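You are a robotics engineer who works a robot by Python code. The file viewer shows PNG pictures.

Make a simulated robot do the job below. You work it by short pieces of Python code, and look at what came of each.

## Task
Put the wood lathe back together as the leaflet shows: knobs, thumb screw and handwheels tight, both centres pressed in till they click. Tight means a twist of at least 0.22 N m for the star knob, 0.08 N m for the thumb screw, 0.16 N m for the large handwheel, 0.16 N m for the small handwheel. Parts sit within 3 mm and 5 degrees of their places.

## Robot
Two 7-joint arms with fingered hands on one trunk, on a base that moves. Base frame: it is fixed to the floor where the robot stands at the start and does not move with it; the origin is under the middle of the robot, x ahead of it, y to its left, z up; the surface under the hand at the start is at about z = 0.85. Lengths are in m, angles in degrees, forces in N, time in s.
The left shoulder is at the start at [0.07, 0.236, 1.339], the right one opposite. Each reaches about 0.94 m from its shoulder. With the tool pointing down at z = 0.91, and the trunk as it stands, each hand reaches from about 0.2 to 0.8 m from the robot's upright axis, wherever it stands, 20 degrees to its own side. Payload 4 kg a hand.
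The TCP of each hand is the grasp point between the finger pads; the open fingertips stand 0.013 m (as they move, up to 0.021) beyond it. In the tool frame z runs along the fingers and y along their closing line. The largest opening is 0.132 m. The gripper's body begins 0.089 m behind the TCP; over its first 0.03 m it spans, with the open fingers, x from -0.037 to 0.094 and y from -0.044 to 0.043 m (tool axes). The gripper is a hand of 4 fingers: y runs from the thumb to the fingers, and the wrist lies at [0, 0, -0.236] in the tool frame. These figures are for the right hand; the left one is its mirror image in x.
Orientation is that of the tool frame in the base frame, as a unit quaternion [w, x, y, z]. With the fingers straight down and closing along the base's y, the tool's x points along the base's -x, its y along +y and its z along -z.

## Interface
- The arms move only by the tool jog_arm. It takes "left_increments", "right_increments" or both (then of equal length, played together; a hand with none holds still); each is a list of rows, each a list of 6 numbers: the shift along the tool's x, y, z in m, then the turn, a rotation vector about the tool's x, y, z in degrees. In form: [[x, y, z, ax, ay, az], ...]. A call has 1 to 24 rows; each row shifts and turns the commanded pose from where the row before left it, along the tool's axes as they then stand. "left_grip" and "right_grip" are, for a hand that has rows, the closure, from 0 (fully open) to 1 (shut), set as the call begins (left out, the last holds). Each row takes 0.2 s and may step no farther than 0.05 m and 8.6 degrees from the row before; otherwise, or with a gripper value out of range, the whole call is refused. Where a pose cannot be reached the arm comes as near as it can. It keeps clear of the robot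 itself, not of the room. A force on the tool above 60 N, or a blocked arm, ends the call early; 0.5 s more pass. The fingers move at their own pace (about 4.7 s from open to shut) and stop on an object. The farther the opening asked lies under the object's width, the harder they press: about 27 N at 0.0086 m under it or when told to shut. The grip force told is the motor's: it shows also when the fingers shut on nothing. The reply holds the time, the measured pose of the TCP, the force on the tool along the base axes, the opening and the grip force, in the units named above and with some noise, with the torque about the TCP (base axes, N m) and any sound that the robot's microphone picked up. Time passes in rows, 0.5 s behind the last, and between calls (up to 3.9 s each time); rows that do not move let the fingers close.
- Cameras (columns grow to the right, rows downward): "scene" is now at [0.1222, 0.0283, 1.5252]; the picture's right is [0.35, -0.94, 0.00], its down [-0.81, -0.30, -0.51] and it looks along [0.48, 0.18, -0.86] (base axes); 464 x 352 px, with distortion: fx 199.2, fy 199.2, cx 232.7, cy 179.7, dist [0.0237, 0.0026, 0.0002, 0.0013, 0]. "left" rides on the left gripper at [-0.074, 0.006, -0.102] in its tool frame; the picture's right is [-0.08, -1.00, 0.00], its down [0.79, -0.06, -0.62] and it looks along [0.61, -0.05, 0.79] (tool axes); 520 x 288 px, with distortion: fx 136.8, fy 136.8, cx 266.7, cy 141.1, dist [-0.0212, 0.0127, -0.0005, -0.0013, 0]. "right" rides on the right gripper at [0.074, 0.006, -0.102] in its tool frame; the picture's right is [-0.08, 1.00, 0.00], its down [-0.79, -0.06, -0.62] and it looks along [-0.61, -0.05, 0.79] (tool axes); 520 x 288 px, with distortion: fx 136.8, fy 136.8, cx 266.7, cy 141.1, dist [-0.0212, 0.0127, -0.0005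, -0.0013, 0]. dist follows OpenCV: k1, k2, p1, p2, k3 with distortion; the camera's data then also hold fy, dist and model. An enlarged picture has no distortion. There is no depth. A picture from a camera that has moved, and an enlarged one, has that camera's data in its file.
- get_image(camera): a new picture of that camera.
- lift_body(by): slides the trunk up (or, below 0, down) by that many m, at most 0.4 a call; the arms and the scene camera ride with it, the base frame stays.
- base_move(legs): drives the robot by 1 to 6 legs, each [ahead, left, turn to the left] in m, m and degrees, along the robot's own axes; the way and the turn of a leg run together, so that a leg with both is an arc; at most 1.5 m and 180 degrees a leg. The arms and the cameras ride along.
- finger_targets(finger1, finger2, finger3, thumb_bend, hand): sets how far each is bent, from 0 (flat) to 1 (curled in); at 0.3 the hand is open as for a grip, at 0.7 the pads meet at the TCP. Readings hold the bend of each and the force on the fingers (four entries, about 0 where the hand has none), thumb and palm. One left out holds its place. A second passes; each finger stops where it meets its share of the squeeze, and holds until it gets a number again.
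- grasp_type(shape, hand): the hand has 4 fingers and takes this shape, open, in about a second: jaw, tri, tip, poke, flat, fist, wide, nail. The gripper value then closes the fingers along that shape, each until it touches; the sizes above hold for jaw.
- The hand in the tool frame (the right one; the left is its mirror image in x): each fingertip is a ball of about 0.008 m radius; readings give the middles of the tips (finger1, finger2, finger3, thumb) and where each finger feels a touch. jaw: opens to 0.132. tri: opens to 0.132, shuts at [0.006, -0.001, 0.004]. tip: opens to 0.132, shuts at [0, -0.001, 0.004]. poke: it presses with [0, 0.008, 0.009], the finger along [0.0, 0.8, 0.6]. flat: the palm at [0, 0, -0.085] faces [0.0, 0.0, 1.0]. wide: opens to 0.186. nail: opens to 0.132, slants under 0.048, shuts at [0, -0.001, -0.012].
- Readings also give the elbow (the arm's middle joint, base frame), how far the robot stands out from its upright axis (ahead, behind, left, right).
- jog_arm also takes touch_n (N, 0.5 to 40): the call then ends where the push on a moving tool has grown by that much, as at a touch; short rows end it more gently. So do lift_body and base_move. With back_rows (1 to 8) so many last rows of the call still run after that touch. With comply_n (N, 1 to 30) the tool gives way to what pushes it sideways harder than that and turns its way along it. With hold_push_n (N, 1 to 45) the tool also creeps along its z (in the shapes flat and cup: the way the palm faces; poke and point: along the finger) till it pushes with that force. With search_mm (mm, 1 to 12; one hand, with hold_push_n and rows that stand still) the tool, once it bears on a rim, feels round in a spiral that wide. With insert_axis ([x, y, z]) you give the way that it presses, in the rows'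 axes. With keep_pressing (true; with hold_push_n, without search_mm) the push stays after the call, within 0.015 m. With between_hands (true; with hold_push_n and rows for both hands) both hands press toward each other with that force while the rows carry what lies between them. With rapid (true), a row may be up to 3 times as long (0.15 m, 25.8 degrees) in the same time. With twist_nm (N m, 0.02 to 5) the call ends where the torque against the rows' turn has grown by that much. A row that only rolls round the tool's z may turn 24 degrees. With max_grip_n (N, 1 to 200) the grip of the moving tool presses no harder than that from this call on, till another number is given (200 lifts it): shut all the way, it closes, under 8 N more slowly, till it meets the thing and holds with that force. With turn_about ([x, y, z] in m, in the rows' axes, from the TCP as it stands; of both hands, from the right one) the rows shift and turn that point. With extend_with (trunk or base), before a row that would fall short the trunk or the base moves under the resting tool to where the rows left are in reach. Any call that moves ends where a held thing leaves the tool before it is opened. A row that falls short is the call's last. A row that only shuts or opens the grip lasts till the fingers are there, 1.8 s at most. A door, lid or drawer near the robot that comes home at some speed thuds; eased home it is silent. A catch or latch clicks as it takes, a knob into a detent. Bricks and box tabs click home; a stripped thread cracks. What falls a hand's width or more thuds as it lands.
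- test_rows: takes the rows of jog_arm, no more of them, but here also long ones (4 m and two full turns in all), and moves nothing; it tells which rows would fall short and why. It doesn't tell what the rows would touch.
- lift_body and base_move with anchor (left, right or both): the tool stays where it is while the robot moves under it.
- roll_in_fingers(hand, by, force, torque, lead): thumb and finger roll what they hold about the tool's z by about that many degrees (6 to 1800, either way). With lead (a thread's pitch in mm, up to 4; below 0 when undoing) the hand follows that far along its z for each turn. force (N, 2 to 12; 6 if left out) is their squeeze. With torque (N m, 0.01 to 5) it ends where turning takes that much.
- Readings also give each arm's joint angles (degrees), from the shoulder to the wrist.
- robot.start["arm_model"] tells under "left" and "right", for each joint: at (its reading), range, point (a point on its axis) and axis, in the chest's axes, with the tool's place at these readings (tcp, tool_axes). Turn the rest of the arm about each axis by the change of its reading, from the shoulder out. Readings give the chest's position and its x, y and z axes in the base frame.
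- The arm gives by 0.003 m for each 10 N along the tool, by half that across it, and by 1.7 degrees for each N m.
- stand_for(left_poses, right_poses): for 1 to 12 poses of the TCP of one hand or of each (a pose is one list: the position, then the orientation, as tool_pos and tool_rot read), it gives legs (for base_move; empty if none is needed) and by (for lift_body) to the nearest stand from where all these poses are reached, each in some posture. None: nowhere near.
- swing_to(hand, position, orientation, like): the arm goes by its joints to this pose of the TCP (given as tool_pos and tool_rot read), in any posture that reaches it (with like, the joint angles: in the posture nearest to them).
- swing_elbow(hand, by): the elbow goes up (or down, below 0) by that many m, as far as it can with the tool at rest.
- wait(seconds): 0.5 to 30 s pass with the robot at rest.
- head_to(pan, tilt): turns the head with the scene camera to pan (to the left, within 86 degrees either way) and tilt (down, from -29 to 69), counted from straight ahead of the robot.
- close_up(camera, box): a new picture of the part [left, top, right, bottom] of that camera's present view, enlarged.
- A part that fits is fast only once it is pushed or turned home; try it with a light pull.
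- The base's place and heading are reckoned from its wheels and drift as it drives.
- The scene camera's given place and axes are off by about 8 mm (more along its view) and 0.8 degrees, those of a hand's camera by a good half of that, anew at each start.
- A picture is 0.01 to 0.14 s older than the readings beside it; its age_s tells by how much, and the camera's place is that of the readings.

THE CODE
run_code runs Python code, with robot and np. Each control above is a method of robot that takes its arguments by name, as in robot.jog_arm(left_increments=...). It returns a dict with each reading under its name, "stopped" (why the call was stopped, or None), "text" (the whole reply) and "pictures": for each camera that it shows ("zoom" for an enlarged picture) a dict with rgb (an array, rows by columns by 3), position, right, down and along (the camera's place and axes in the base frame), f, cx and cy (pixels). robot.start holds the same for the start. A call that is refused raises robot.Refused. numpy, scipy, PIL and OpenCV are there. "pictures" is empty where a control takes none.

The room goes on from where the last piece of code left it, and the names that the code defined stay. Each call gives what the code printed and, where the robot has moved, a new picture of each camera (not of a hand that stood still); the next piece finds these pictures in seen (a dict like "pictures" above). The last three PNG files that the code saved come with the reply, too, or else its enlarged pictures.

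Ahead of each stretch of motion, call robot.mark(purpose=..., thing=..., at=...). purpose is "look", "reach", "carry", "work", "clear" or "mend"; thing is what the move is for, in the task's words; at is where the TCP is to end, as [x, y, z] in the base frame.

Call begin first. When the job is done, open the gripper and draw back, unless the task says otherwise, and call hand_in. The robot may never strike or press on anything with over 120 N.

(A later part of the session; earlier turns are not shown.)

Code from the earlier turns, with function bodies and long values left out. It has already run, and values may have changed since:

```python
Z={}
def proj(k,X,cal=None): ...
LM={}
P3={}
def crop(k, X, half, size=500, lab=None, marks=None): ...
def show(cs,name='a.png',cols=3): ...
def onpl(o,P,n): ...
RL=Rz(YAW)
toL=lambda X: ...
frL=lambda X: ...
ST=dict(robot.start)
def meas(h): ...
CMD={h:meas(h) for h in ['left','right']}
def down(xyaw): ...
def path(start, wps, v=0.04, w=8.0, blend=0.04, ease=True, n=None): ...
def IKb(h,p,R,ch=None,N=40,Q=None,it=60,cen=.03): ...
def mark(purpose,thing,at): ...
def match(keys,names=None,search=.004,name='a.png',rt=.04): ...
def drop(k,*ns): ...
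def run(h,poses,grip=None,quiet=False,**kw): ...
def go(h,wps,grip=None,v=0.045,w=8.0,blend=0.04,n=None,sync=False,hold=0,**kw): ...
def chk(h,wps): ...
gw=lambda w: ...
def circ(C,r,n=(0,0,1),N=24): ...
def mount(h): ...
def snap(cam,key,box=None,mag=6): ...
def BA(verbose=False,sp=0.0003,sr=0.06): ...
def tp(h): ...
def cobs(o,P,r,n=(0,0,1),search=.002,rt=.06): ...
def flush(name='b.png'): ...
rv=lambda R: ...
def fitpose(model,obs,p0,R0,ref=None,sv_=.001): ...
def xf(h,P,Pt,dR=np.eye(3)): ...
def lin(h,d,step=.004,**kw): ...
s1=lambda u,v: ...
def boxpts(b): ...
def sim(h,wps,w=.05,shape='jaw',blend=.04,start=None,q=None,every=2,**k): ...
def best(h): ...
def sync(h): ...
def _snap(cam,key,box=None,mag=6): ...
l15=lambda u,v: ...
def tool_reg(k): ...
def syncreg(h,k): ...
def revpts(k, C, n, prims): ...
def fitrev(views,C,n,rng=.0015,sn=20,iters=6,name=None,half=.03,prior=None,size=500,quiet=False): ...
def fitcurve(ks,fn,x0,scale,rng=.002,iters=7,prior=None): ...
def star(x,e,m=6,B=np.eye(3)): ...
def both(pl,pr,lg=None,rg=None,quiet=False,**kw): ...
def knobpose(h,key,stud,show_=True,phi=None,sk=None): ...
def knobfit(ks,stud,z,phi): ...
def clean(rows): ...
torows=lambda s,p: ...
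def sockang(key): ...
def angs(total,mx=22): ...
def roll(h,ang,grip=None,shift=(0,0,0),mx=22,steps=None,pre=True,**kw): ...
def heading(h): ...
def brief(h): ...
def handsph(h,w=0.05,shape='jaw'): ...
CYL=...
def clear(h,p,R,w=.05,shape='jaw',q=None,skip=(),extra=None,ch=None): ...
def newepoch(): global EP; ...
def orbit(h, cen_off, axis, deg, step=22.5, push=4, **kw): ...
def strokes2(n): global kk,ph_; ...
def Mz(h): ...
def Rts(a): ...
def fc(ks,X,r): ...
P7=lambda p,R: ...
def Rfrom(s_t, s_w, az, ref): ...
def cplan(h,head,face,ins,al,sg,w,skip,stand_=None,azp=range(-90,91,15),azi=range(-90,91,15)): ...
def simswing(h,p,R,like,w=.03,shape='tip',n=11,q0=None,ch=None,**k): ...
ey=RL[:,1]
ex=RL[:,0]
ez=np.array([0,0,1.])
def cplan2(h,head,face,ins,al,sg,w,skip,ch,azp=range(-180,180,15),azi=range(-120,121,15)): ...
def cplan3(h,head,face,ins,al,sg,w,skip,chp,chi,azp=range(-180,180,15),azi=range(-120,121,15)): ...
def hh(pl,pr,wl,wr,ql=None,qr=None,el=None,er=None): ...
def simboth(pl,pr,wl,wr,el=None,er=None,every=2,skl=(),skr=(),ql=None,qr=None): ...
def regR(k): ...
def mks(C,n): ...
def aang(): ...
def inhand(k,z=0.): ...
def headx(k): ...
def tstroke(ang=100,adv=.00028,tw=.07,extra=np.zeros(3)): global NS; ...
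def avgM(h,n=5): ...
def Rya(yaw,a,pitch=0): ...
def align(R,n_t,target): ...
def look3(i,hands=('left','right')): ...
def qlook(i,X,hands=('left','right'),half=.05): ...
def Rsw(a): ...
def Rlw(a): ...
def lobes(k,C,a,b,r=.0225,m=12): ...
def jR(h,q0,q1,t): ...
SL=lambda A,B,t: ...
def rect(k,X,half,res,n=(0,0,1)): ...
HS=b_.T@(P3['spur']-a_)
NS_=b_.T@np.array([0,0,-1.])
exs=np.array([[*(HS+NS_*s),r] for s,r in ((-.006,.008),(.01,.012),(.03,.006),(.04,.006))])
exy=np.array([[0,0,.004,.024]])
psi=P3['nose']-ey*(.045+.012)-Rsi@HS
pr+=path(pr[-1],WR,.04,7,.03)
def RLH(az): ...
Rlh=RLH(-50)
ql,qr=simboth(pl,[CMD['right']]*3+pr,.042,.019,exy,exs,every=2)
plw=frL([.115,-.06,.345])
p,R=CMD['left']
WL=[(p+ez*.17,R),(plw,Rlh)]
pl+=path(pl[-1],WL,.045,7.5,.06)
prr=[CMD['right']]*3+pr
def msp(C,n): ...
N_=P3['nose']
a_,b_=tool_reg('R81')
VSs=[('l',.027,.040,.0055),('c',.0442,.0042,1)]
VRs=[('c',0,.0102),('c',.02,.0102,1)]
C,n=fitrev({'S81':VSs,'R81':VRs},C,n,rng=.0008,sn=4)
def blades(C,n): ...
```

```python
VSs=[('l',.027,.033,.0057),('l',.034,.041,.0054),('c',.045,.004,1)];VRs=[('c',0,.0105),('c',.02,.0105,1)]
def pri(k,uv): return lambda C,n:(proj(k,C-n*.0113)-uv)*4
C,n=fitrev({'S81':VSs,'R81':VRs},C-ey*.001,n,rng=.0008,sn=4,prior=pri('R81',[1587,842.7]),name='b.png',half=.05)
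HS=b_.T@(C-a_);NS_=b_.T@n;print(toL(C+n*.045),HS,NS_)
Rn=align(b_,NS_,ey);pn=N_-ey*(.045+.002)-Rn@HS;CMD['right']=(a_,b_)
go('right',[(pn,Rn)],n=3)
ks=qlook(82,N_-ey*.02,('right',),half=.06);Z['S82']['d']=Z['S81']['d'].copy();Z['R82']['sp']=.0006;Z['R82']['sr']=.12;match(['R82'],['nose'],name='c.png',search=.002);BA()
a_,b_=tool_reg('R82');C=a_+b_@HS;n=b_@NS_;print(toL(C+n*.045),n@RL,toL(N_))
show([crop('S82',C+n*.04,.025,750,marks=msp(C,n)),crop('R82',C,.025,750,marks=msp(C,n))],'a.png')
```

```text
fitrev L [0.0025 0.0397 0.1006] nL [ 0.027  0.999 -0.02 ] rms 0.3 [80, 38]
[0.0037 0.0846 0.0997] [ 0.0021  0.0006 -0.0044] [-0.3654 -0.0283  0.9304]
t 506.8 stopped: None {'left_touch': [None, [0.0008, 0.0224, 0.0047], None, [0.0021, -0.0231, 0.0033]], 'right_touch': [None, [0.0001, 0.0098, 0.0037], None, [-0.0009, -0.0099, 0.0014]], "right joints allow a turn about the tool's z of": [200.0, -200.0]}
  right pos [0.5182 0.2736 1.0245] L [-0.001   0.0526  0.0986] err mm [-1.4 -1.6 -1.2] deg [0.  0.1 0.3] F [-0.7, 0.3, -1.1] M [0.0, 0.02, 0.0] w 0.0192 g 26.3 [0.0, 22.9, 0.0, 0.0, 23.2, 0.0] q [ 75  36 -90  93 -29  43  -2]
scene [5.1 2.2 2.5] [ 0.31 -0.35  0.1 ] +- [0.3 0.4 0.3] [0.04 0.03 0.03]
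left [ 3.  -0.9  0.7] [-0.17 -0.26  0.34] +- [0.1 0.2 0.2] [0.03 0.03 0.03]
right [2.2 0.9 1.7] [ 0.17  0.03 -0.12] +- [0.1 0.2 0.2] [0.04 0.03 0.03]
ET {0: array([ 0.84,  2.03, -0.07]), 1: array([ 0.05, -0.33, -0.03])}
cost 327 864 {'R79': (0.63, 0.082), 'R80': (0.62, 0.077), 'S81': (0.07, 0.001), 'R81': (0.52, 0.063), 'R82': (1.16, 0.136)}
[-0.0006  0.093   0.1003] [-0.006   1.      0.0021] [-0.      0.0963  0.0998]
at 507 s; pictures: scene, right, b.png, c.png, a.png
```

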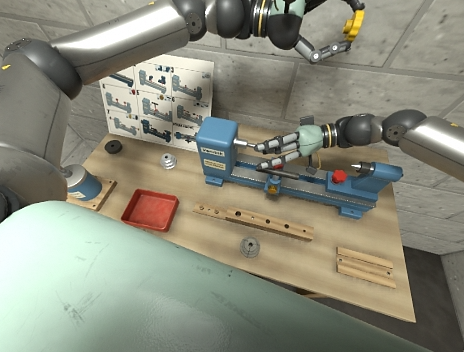

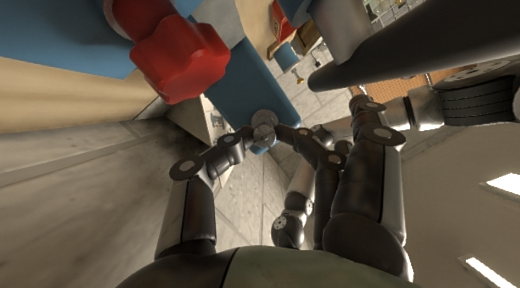

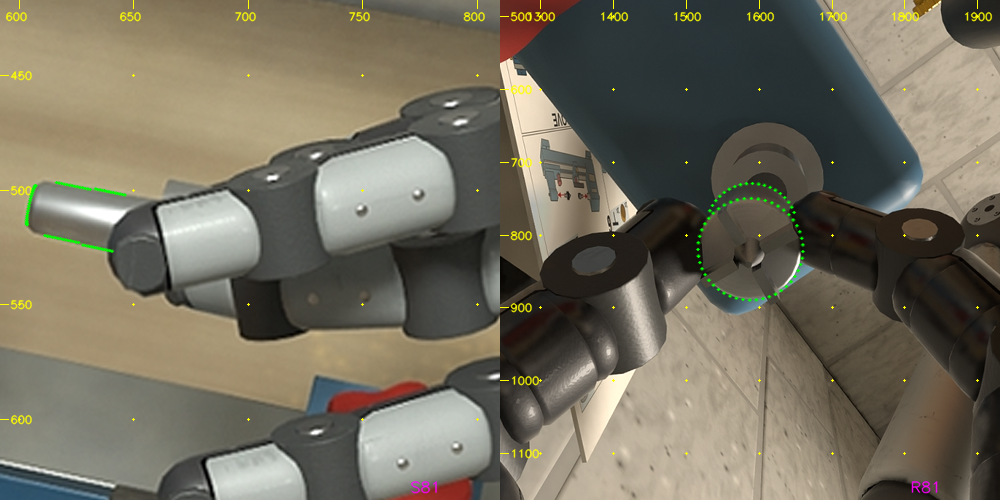

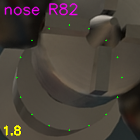

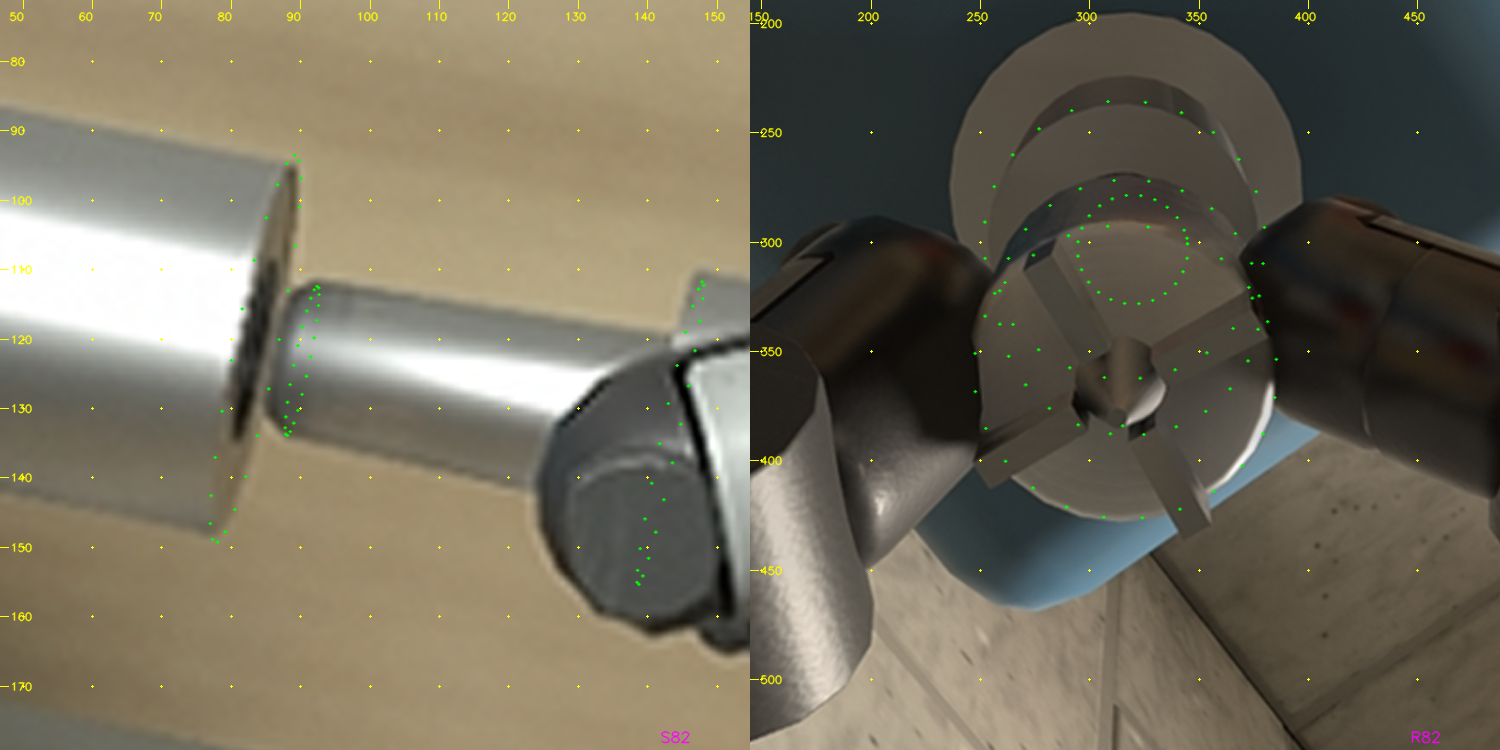

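```python
p,R=CMD['right'];p=p+ex*.0003-ez*.0002
mark('work','spur centre',p+ey*.027)
r=run('right',[(p+ey*d,R) for d in (.001,.003,.005,.008,.012,.016,.019,.022,.024,.0255)],touch_n=5)
if not r['stopped']:
    r=lin('right',ey*.009,step=.001,touch_n=17)
ks=qlook(83,N_-ey*.015,('right',));show([crop(k,N_-ey*.015,.036,600) for k in ks],'a.png')
```

```text
t 509.1 stopped: None {'left_touch': [None, [0.0007, 0.024, 0.0047], None, [0.0003, -0.0228, 0.0033]], 'right_touch': [None, [-0.0002, 0.01, 0.0031], None, [-0.0002, -0.0102, 0.0024]], "right joints allow a turn about the tool's z of": [200.0, -200.0]}
  right pos [0.516  0.2989 1.0245] L [-0.0008  0.078   0.0986] err mm [-1.5 -1.7 -1. ] deg [-0.   0.1  0.3] F [1.1, 0.0, -0.2] M [0.02, -0.02, -0.01] w 0.0192 g 26.2 [0.1, 22.9, 0.0, 0.0, 23.6, 0.1] q [ 74  33 -90  93 -29  40  -2]
t 511.1 stopped: None {'left_touch': [None, [0.0014, 0.0228, 0.0056], None, [0.0013, -0.0226, 0.0027]], 'right_touch': [None, [-0.0001, 0.0107, 0.0042], None, [-0.0003, -0.0103, 0.0023]], "right joints allow a turn about the tool's z of": [200.0, -210.0], 'heard': 'snap'}
  right pos [0.5157 0.3017 1.0246] L [-0.0009  0.0809  0.0987] err mm [-1.  -7.9 -0.9] deg [-0.1  0.3  0.2] F [1.1, -10.4, -2.4] M [-0.03, 0.01, -0.04] w 0.0191 g 25.5 [0.0, 24.1, 0.0, 0.0, 24.9, 0.1] q [ 74  33 -90  93 -29  40  -1]
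at 511 s; pictures: scene, right, a.png
```

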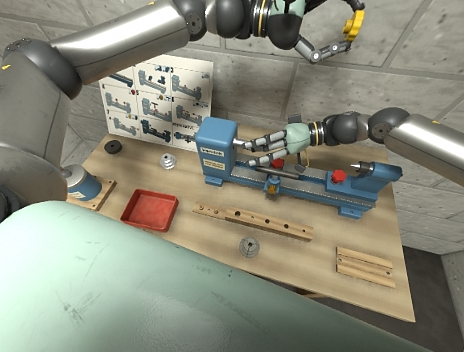

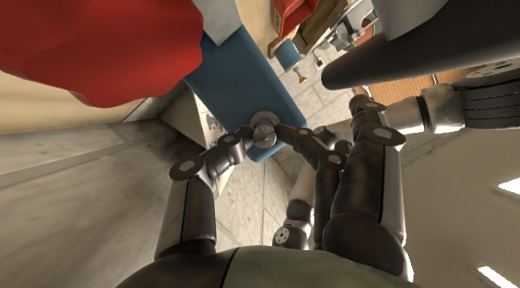

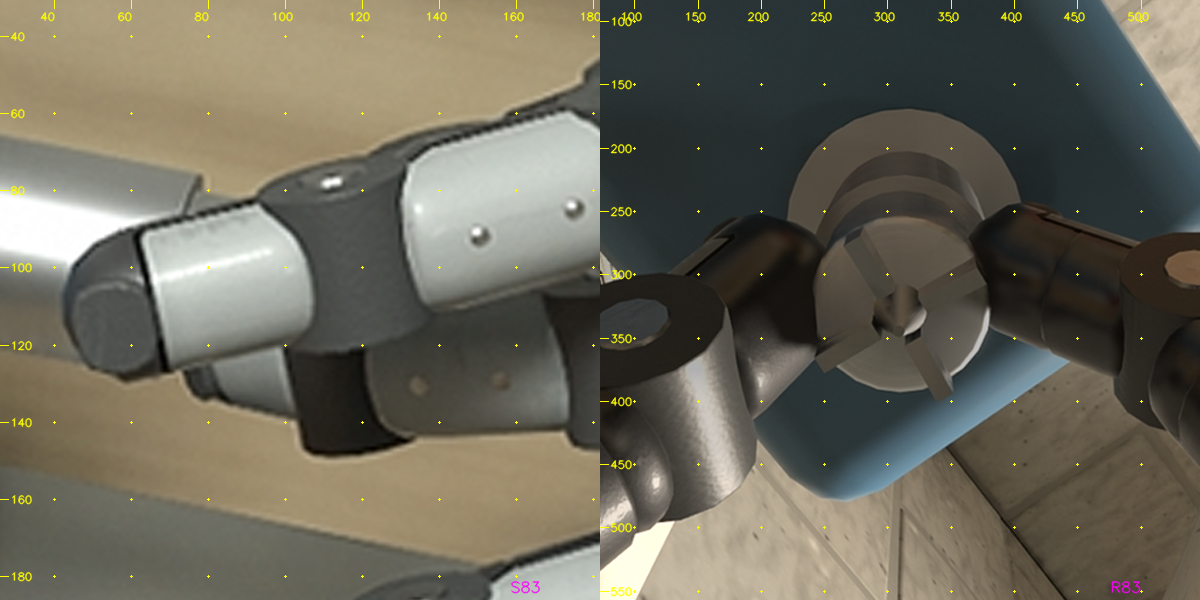

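```python
p,R=CMD['right']
r=run('right',[(p-ey*d,R) for d in (.002,.0045,.0065,.008,.009,.009,.009,.009)]);print(np.array(ST['right_mean force'])@RL)
ks=qlook(84,N_-ey*.015,('right',))
snap('left','L84');snap('scene','S84b',[280,0,420,80])
a_,b_=tool_reg('L84');HY=np.array([.001,0,-.0082]);C=a_+b_@HY;n=b_[:,2]
def mwh(C,n): return [circ(C,.0102,n),circ(C,.0045,n,12),circ(C+n*.0105,.023,n),circ(C+n*.0222,.023,n)]
show([crop(k,N_-ey*.015,.036,500) for k in ks]+[crop(k,C+n*.012,.04,500,marks=mwh(C,n)) for k in ('L84','S84b')],'a.png',cols=2)
```

```text
t 512.8 stopped: None {'left_mean force': [-0.24, -0.23, -0.49], 'left_touch': [None, [0.0008, 0.0233, 0.0046], None, [0.0009, -0.0235, 0.003]], 'right_mean force': [0.84, 3.63, -1.37], 'right_touch': [None, [0.0001, 0.0097, 0.0039], None, [0.0, -0.0101, 0.0025]], "right joints allow a turn about the tool's z of": [200.0, -200.0]}
  right pos [0.5161 0.3015 1.0257] L [-0.0005  0.0806  0.0998] err mm [-1.4  0.9  0.2] deg [-0.   0.   0.4] F [0.5, 3.9, -2.1] M [-0.01, 0.04, 0.01] w 0.0188 g 26.4 [0.0, 22.4, 0.0, 0.0, 24.0, 0.0] q [ 74  33 -90  93 -29  40  -2]
[ 1.1714  3.537  -1.37  ]
at 513 s; pictures: scene, left, a.png
```

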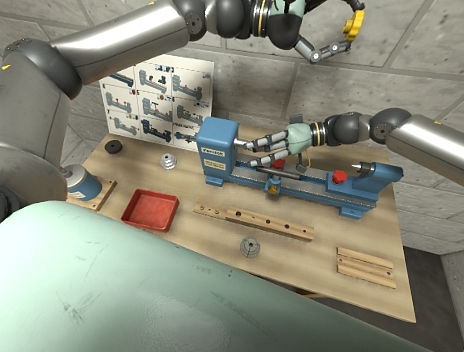

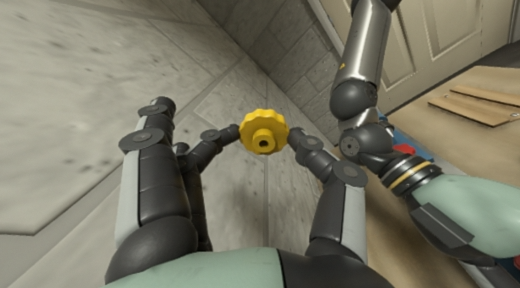

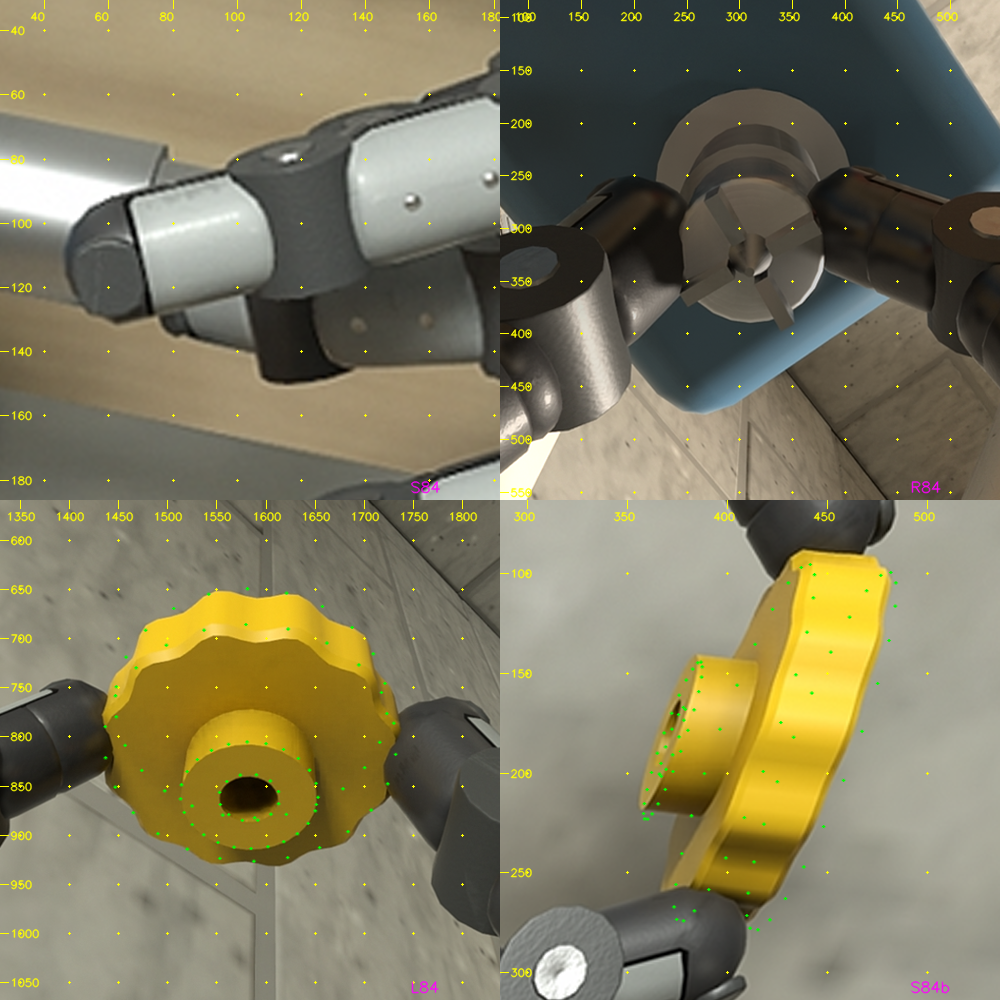

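```python
CYL['spurc']=(1,[0,.0998],.0107,.064,.0963)
Z['S84b']['d']=Z['S81']['d'].copy()
VW={'L84':[('c',0,.0102),('c',0,.0044),('c',.01,.0102,1)],'S84b':[('c',0,.0102),('c',.01,.0102,1),('l',.001,.008,.0102)]}
C,n=fitrev(VW,C,n,rng=.001,sn=3,name='b.png',half=.035);HY=b_.T@(C-a_);NY=b_.T@n;print(HY,NY)
Rho=align(Rsw(40),np.array([0,0,1.]),-n);pho=C+n*(.0215-.0015)
sync('right');p,R=CMD['right']
WR=[(p-R[:,2]*.035,R),(frL([.04,-.10,.21]),SL(R,Rho,.8)),(pho+n*.075,Rho),(pho+n*.035,Rho)]
chk('right',WR+[(pho,Rho)])
pr=path(CMD['right'],WR,.04,7,.04);ql,qr=simboth([meas('left')],pr+[(pho,Rho)],.042,.056,None,None,every=1)
```

```text
fitrev L [ 0.1177 -0.0518  0.3419] nL [-0.01  -1.     0.001] rms 0.34 [106, 31]
[ 0.0021  0.     -0.0073] [-0.0077 -0.0076  0.9999]
every row is in reach
0 [ 0.116 -0.058  0.344] 48 ('wall', (64, 44)) | [0.004 0.064 0.105] 52 ('spurc', (18, 34)) hh 117
1 [ 0.116 -0.058  0.344] 48 ('wall', (64, 44)) | [0.011 0.034 0.12 ] 51 ('spurc', (31, 64)) hh 115
2 [ 0.116 -0.058  0.344] 48 ('wall', (64, 44)) | [ 0.018 -0.002  0.144] 50 ('livecone', (36, 11)) hh 115
3 [ 0.116 -0.058  0.344] 48 ('wall', (64, 44)) | [ 0.025 -0.033  0.165] 49 ('livecone', (14, 11)) hh 109
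4 [ 0.116 -0.058  0.344] 48 ('wall', (64, 44)) | [ 0.032 -0.065  0.186] 49 ('livec', (14, 11)) hh 102
5 [ 0.116 -0.058  0.344] 48 ('wall', (64, 44)) | [ 0.041 -0.092  0.21 ] 49 ('barrel', (27, 11)) hh 96
6 [ 0.116 -0.058  0.344] 48 ('wall', (64, 44)) | [ 0.056 -0.11   0.238] 51 ('barrel', (48, 11)) hh 81
7 [ 0.116 -0.058  0.344] 48 ('wall', (64, 44)) | [ 0.075 -0.121  0.27 ] 54 ('barrel', (81, 11)) hh 61
8 [ 0.116 -0.058  0.344] 48 ('wall', (64, 44)) | [ 0.093 -0.132  0.302] 52 ('barrel', (114, 11)) hh 55
9 [ 0.116 -0.058  0.344] 48 ('wall', (64, 44)) | [ 0.112 -0.139  0.334] 50 ('wall', (106, 70)) hh 64
10 [ 0.116 -0.058  0.344] 48 ('wall', (64, 44)) | [ 0.117 -0.118  0.342] 53 ('wall', (101, 70)) hh 51
11 [ 0.116 -0.058  0.344] 48 ('wall', (64, 44)) | [ 0.117 -0.107  0.342] 54 ('wall', (101, 70)) hh 43
12 [ 0.116 -0.058  0.344] 48 ('wall', (64, 44)) | [ 0.118 -0.072  0.342] 59 ('wall', (101, 70)) hh 29
at 513 s; pictures: scene, b.png
```

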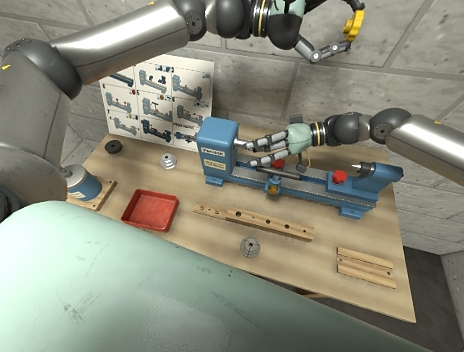

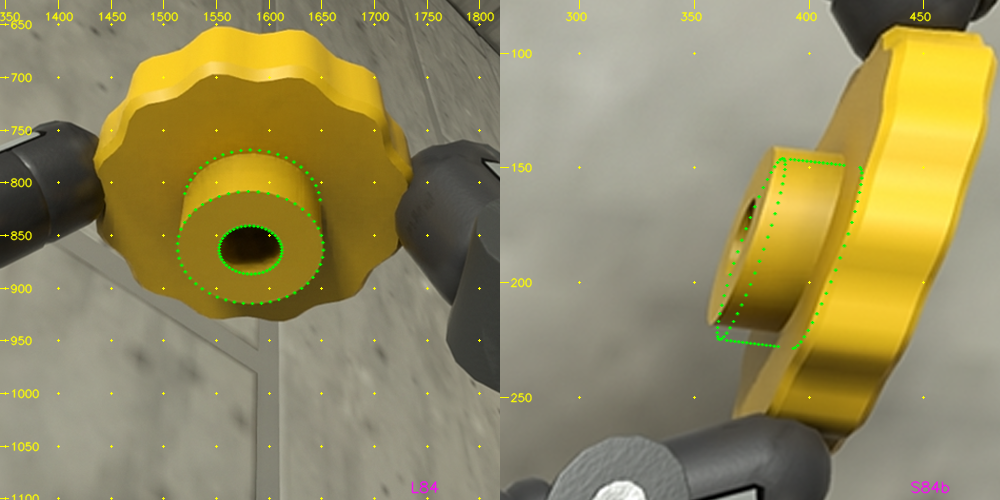

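```python
p,R=CMD['right']
WR=[(p-R[:,2]*.035+ez*.01,R),(frL([.04,-.045,.21]),SL(R,Rho,.6)),(pho+n*.065,Rho),(pho+n*.03,Rho)]
pr=path(CMD['right'],WR,.035,7,.04);print(min(clear('right',*a,.056,'tip')[0][1][0] for a in pr),min(hh(meas('left'),a,.042,.056,el=exy)[0] for a in pr))
mark('clear','spur centre',WR[0][0])
run('right',[(p,R)],grip=gw(.056),quiet=True)
mark('reach','small handwheel',pho)
run('right',pr)
for c,k in (('left','L85'),('right','R85')): snap(c,k,[170,40,360,220])
snap('scene','S85b',[280,0,440,90]);Z['S85b']['d']=Z['S81']['d'].copy();snap('scene','S85',[200,110,290,180])
a_,b_=tool_reg('L85');C=a_+b_@HY;n=b_@NY
def mwh(C,n): return [circ(C,.0102,n),circ(C+n*.0215,.0044,n,12),circ(C+n*.0095,.023,n),circ(C+n*.0205,.023,n)]
show([crop(k,C+n*.012,.045,500,marks=mwh(C,n)) for k in ('L85','R85','S85b')]+[crop('S85',N_-ey*.015,.036,500)],'a.png')
```

```text
16 17
t 518.1 stopped: None {'left_touch': [None, [0.0009, 0.0234, 0.0047], None, [0.0005, -0.0232, 0.0038]], "right joints allow a turn about the tool's z of": [180.0, -260.0]}
  right pos [0.651  0.1279 1.2679] L [ 0.1178 -0.1047  0.342 ] err mm [ 0.9 -2.9  0.1] deg [-0.1  0.1  0. ] F [-0.1, -0.2, 0.3] M [0.02, -0.01, 0.01] w 0.0558 g 0.1 [0.0, 0.0, 0.0, 0.0, 0.0, 0.0] q [ 79  47 -67  82 -31  59  20]
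at 518 s; pictures: scene, right, a.png
```

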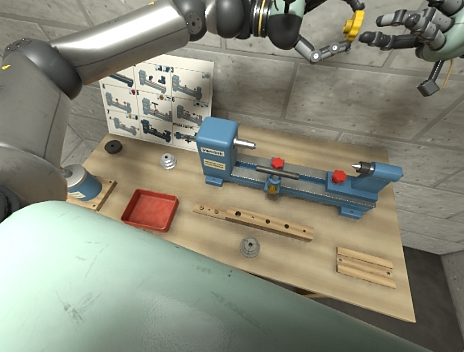

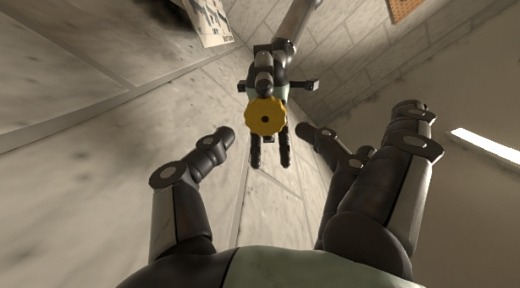

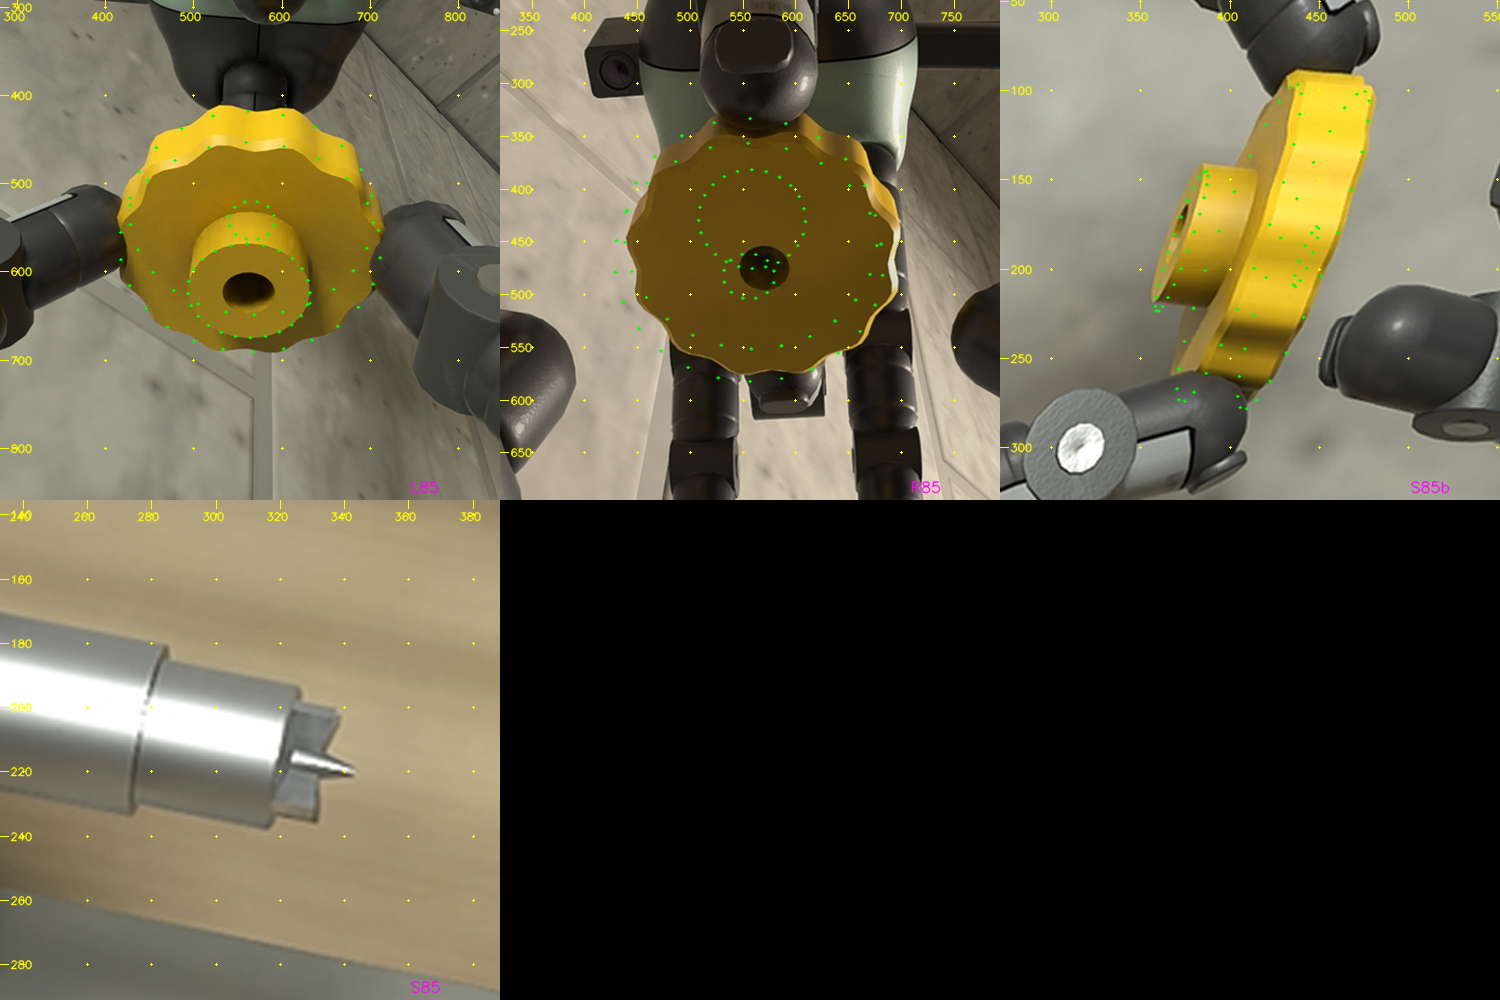

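```python
Fo=onpl(('R85',570,475),C+n*.0222,n);print(toL(Fo),toL(C+n*.0222))
a2,b2=tool_reg('R85');print(lobes('R85',Fo,b2[:,0],b2[:,1]))
CMD['right']=(a2,b2);Rho=align(b2,np.array([0,0,1.]),-n);pho=Fo-n*.002
go('right',[(pho,Rho)],v=.014)
for c,k in (('left','L86'),('right','R86')): snap(c,k,[170,40,360,220])
snap('scene','S86b',[280,0,440,90]);Z['S86b']['d']=Z['S81']['d'].copy()
a2,b2=tool_reg('R86')
def mwr(F,z): return [circ(F,.0044,z,12),circ(F+z*.001,.023,z),circ(F+z*.012,.023,z),circ(F+z*.0222,.0102,z)]
show([crop(k,Fo,.05,500,marks=mwr(a2-b2[:,2]*.002,b2[:,2])+[a2+b2@t for t in Z['R86']['tips'][[1,3]]]) for k in ('L86','R86','S86b')],'a.png')
```

```text
[ 0.116  -0.0751  0.3417] [ 0.1193 -0.0751  0.3413]
(np.float64(16.819605425062022), np.float64(9.991743512500653))
t 519.2 stopped: None {'left_touch': [None, [0.0009, 0.0224, 0.0046], None, [0.0007, -0.023, 0.0033]], "right joints allow a turn about the tool's z of": [180.0, -250.0]}
  right pos [0.6457 0.1574 1.2686] L [ 0.1153 -0.0748  0.3427] err mm [-0.6 -1.8  1. ] deg [-0.1  0.1 -0. ] F [0.7, -0.3, -0.1] M [-0.01, -0.05, 0.05] w 0.0558 g 0.1 [0.0, 0.1, 0.1, 0.0, 0.0, 0.1] q [ 79  45 -67  84 -28  55  23]
at 519 s; pictures: scene, right, a.png
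```

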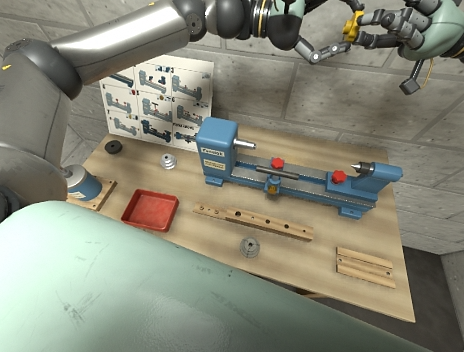

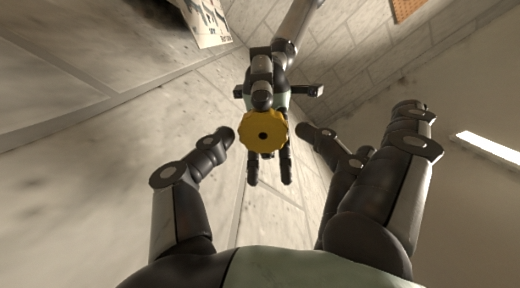

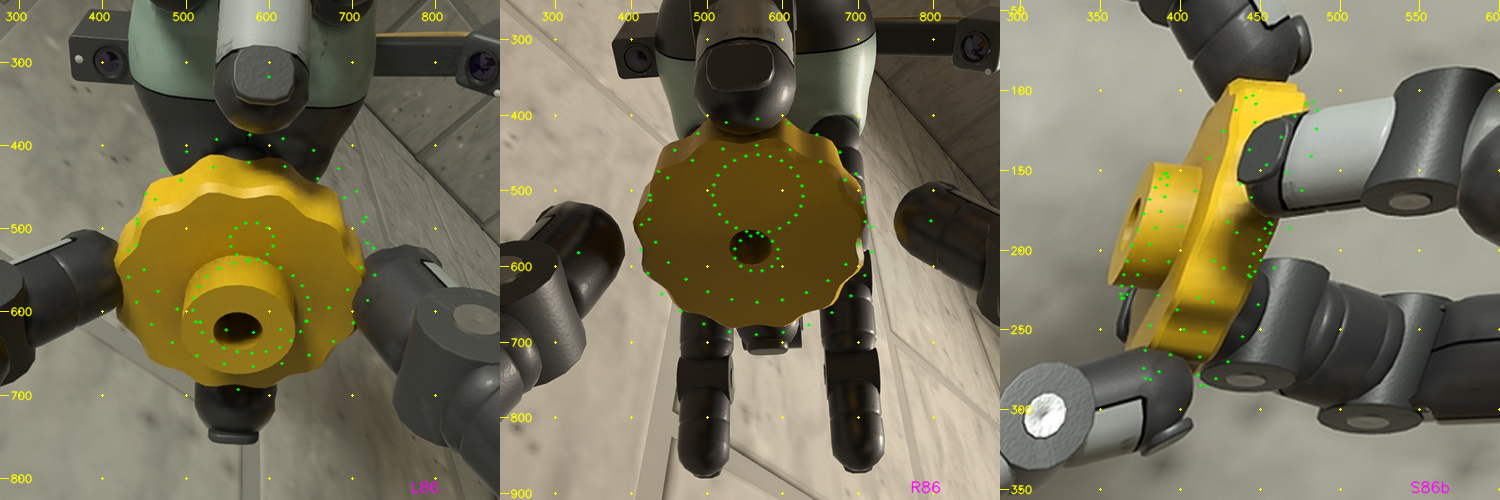

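```python
Fh=b2.T@(onpl(('R86',557,575),a2-b2[:,2]*.0003,b2[:,2])-a2);print(Fh)
p,R=CMD['right'];q=p+R@[Fh[0],Fh[1],.0015]
run('right',[(q,R)],quiet=True)
run('right',[(q,R)]*3,grip=gw(.03),max_grip_n=14);print(ST['left_mean force'],ST['left_finger forces'])
for c,k in (('left','L87'),('right','R87')): snap(c,k,[170,40,360,220])
snap('scene','S87b',[280,0,440,90]);Z['S87b']['d']=Z['S81']['d'].copy()
a2,b2=tool_reg('R87')
show([crop(k,Fo,.05,500,marks=mwr(a2-b2[:,2]*.002,b2[:,2])) for k in ('L87','R87','S87b')],'a.png')
snap('scene','S87d',[60,110,200,200]);Z['S87d']['d']=Z['S81']['d'].copy();D_=P3['disc']
print({k:v for k,v in LM['disc'].items()},toL(D_))
show([crop(k,D_-[0,0,.01],.06,500,marks=[circ(D_,.032),circ(D_-[0,0,.012],.032)]) for k in ['S87d']+list(LM['disc'])[-5:]],'b.png')
```

```text
[ 0.0004 -0.0013 -0.0003]
t 521.5 stopped: None {'left_mean force': [0.84, -0.21, -0.07], 'left_touch': [None, [0.001, 0.0223, 0.005], None, [0.001, -0.0237, 0.0029]], 'right_mean force': [-0.62, 0.12, -0.04], 'right_touch': [None, [-0.0009, 0.023, 0.0059], None, [-0.0016, -0.024, 0.0032]], "right joints allow a turn about the tool's z of": [180.0, -250.0]}
  right pos [0.6456 0.1587 1.2656] L [ 0.1153 -0.0735  0.3397] err mm [-1.3 -2.1 -0.9] deg [-0.1  0.1 -0. ] F [-1.2, 0.2, -0.2] M [-0.01, 0.01, 0.03] w 0.0413 g 13.8 [0.0, 13.1, 0.0, 0.0, 12.2, 0.0] q [ 78  45 -67  84 -28  55  22]
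[0.84, -0.21, -0.07] [0.0, 14.5, 0.0, 0.0, 13.9, 0.0]
{'S0': array([534.3034, 834.7171]), 'L0': array([538.1554,  29.3514]), 'S1': array([374.3983, 578.7882]), 'R1': array([2326.2545,  435.6559]), 'L1': array([190.6825,  79.8875])} [-0.0044  0.6048 -0.0523]
at 521 s; pictures: scene, right, a.png, b.png
```

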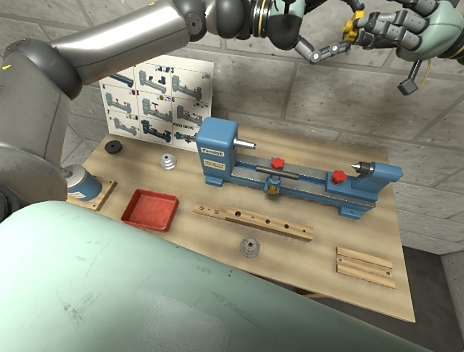

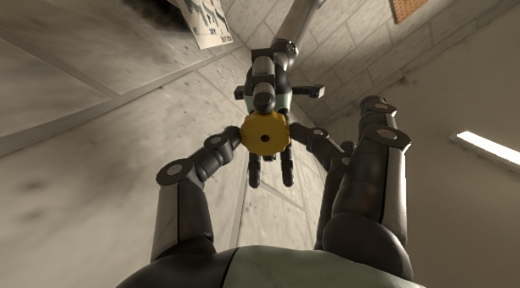

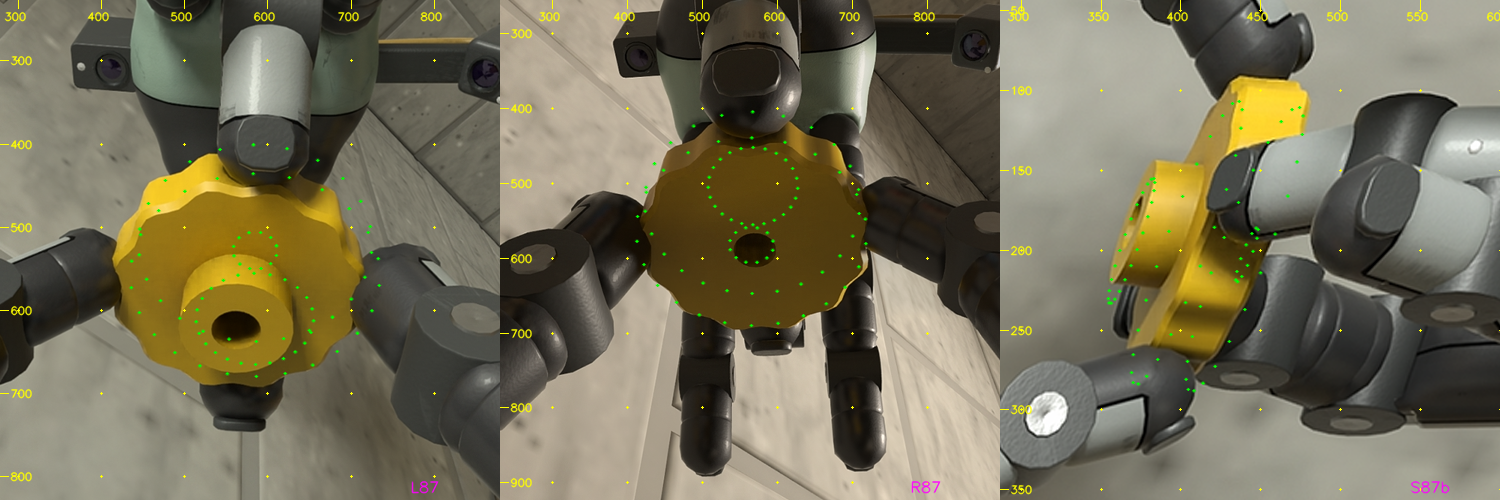

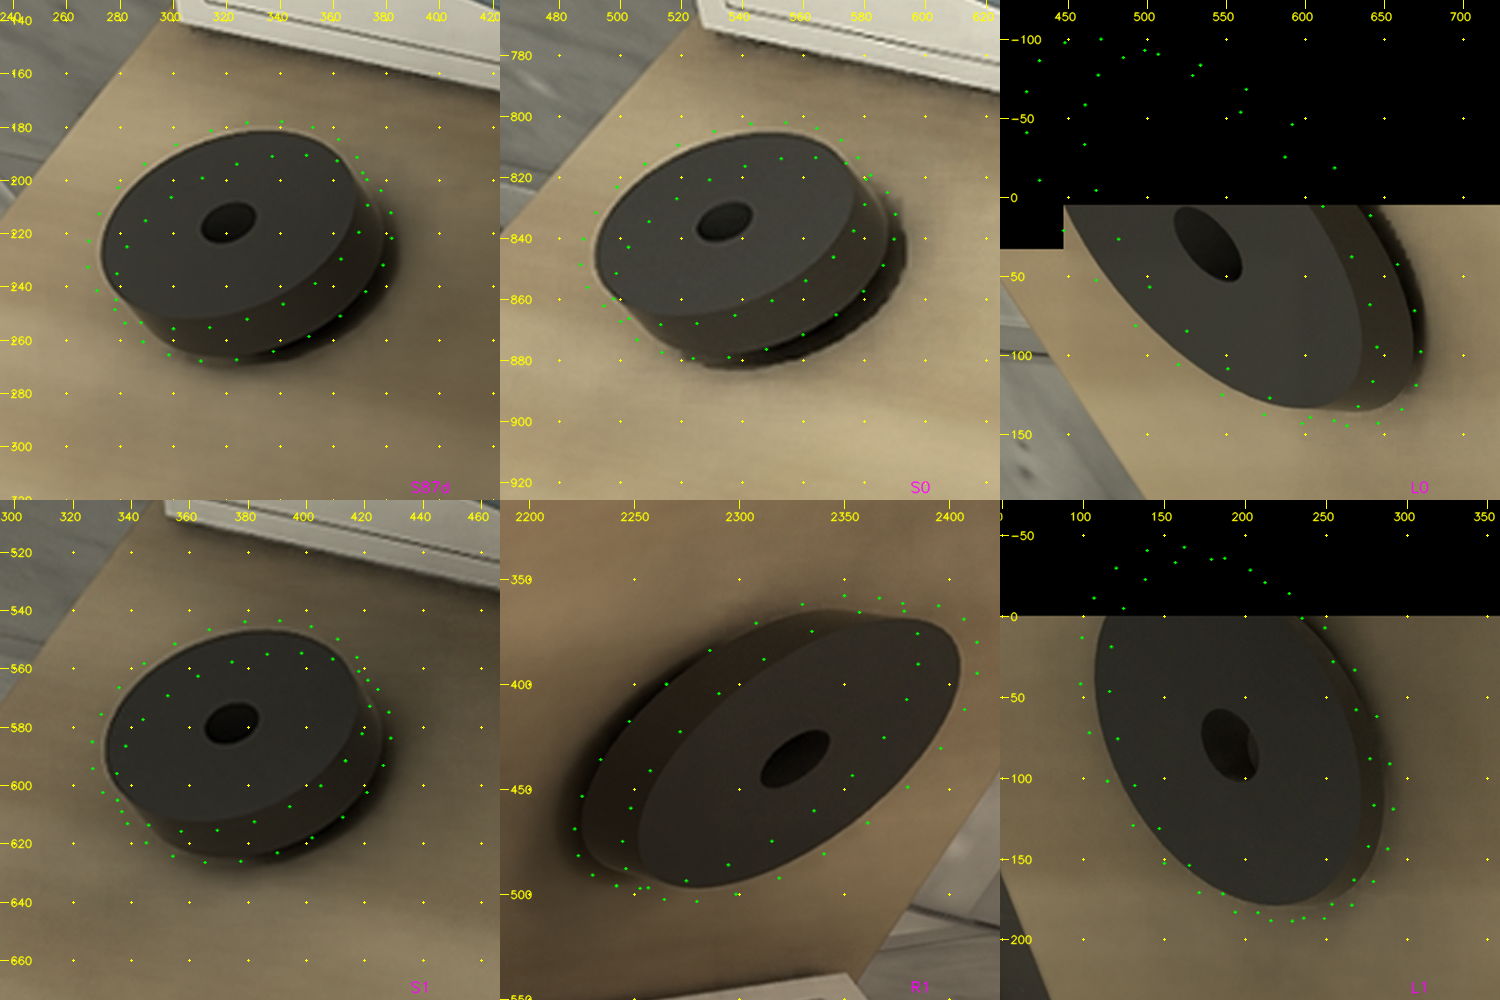

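```python
match(['S87d'],['disc'],name='b.png')
X_=fc(['S87d','S1','R1'],P3['disc'],.029);D_=X_[:3].copy()
pD=D_-[0,0,.002]
for hd in (275,320,5,20,35,50):
    Q,mg,pts=IKb('left',pD,down(hd),Q=[[100,60,-110,100,-40,40,0]],it=80);print(hd,Q[0].round(),mg.round(),pts[0][3].round(2),clear('left',pD,down(hd),.068,'tip',Q[0]))
HDD=25
sync('left');sync('right');p,R=CMD['left']
WL=[(p-R[:,2]*.04,R),(frL([.03,.35,.26]),SL(R,down(HDD),.55)),(pD+ez*.14,down(HDD)),(pD+ez*.045,down(HDD))]
chk('left',WL+[(pD,down(HDD))])
p,R=CMD['right'];TS=frL([-.0002,-.297,.0995]);A0=-60
WR=[(p-R[:,2]*.04,R),(frL([.03,-.34,.24]),Rsw(-25)),(TS-ey*.06,Rsw(A0))]
chk('right',WR+[(TS-ey*.01,Rsw(A0))])
pl=path(CMD['left'],WL,.045,7,.06);pr=path(CMD['right'],WR,.035,7.5,.06);print(len(pl),len(pr))
ql,qr=simboth(pl,pr,.068,.042,None,np.array([[0,0,.004,.024],[0,0,.012,.012]]),every=2);print(ql.round(),qr.round())
```

```text
rms 0.18 [92, 90, 91]
[-0.0045  0.6046 -0.0522] 0.02896644026908074
275 [  98.   79. -116.   77.  -72.    6.  -87.] [12.] [0.2  0.77 1.27] [('table', (8, 64)), ('leaf0', (13, 68)), ('mbase', (21, 44))]
320 [  98.   79. -116.   77.  -72.    6.  -42.] [12.] [0.2  0.77 1.27] [('table', (8, 64)), ('leaf0', (27, 68)), ('mbase', (33, 14))]
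5 [  98.   79. -116.   77.  -72.    6.    3.] [12.] [0.2  0.77 1.27] [('table', (8, 64)), ('leaf0', (41, 57)), ('motor', (49, 11))]
20 [  98.   79. -116.   77.  -72.    6.   18.] [12.] [0.2  0.77 1.27] [('table', (8, 64)), ('leaf0', (17, 44)), ('leaf1', (41, 44))]
35 [  98.   79. -116.   77.  -72.    6.   33.] [12.] [0.2  0.77 1.27] [('leaf0', (-6, 44)), ('table', (8, 64)), ('leaf1', (18, 44))]
50 [  98.   79. -116.   77.  -72.    6.   48.] [12.] [0.2  0.77 1.27] [('leaf0', (-9, 45)), ('leaf1', (1, 44)), ('table', (8, 64))]
left hand would fall short: row 3, 4 (row 3: joint 3, 5 at its end (1 is at the shoulder); short by 0.254 m and 34.0 degrees; another posture of the arm reaches the last pose; with extend_with the robot looks for a place from which the rows are in reach)
every row is in reach
20 16
0 [ 0.117 -0.039  0.343] 47 ('wall', (64, 44)) | [ 0.115 -0.09   0.34 ] 55 ('wall', (105, 70)) hh 26
2 [0.101 0.048 0.328] 45 ('wall', (81, 44)) | [ 0.104 -0.14   0.328] 51 ('wall', (110, 70)) hh 145
4 [0.081 0.132 0.309] 45 ('wall', (103, 44)) | [ 0.083 -0.198  0.303] 44 ('barrel', (104, 11)) hh 274
6 [0.061 0.216 0.29 ] 24 ('head', (108, 64)) | [ 0.064 -0.25   0.28 ] 37 ('barrel', (101, 11)) hh 391
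8 [0.042 0.301 0.271] 10 ('head', (135, 64)) | [ 0.045 -0.3    0.257] 30 ('barrel', (91, 24)) hh 511
10 [0.026 0.38  0.238] -2 ('leaf5', (121, 54)) | [ 0.028 -0.335  0.221] 25 ('barrel', (61, 24)) hh 609
12 [0.016 0.453 0.189] -41 ('leaf4', (105, 54)) | [ 0.014 -0.349  0.167] 23 ('tscrew', (45, 24)) hh 681
14 [0.006 0.526 0.14 ] -50 ('leaf3', (87, 54)) | [ 0.002 -0.356  0.108] 20 ('tscrew', (30, 74)) hh 750
16 [-0.003  0.592  0.083] -38 ('leaf2', (66, 54)) | [-0.    -0.357  0.1  ] 20 ('tscrew', (31, 74)) hh 809
18 [-0.005  0.605  0.004] 4 ('leaf1', (33, 44)) | [-0.    -0.357  0.1  ] 20 ('tscrew', (31, 74)) hh 825
19 [-0.005  0.605 -0.009] 5 ('leaf0', (25, 54)) | [-0.    -0.357  0.1  ] 20 ('tscrew', (31, 74)) hh 827
[ 111.   80. -124.   79.  -78.    6.   24.] [ 63.  65. -94.  65.  14.  95. -76.]
at 521 s; pictures: scene, b.png
```

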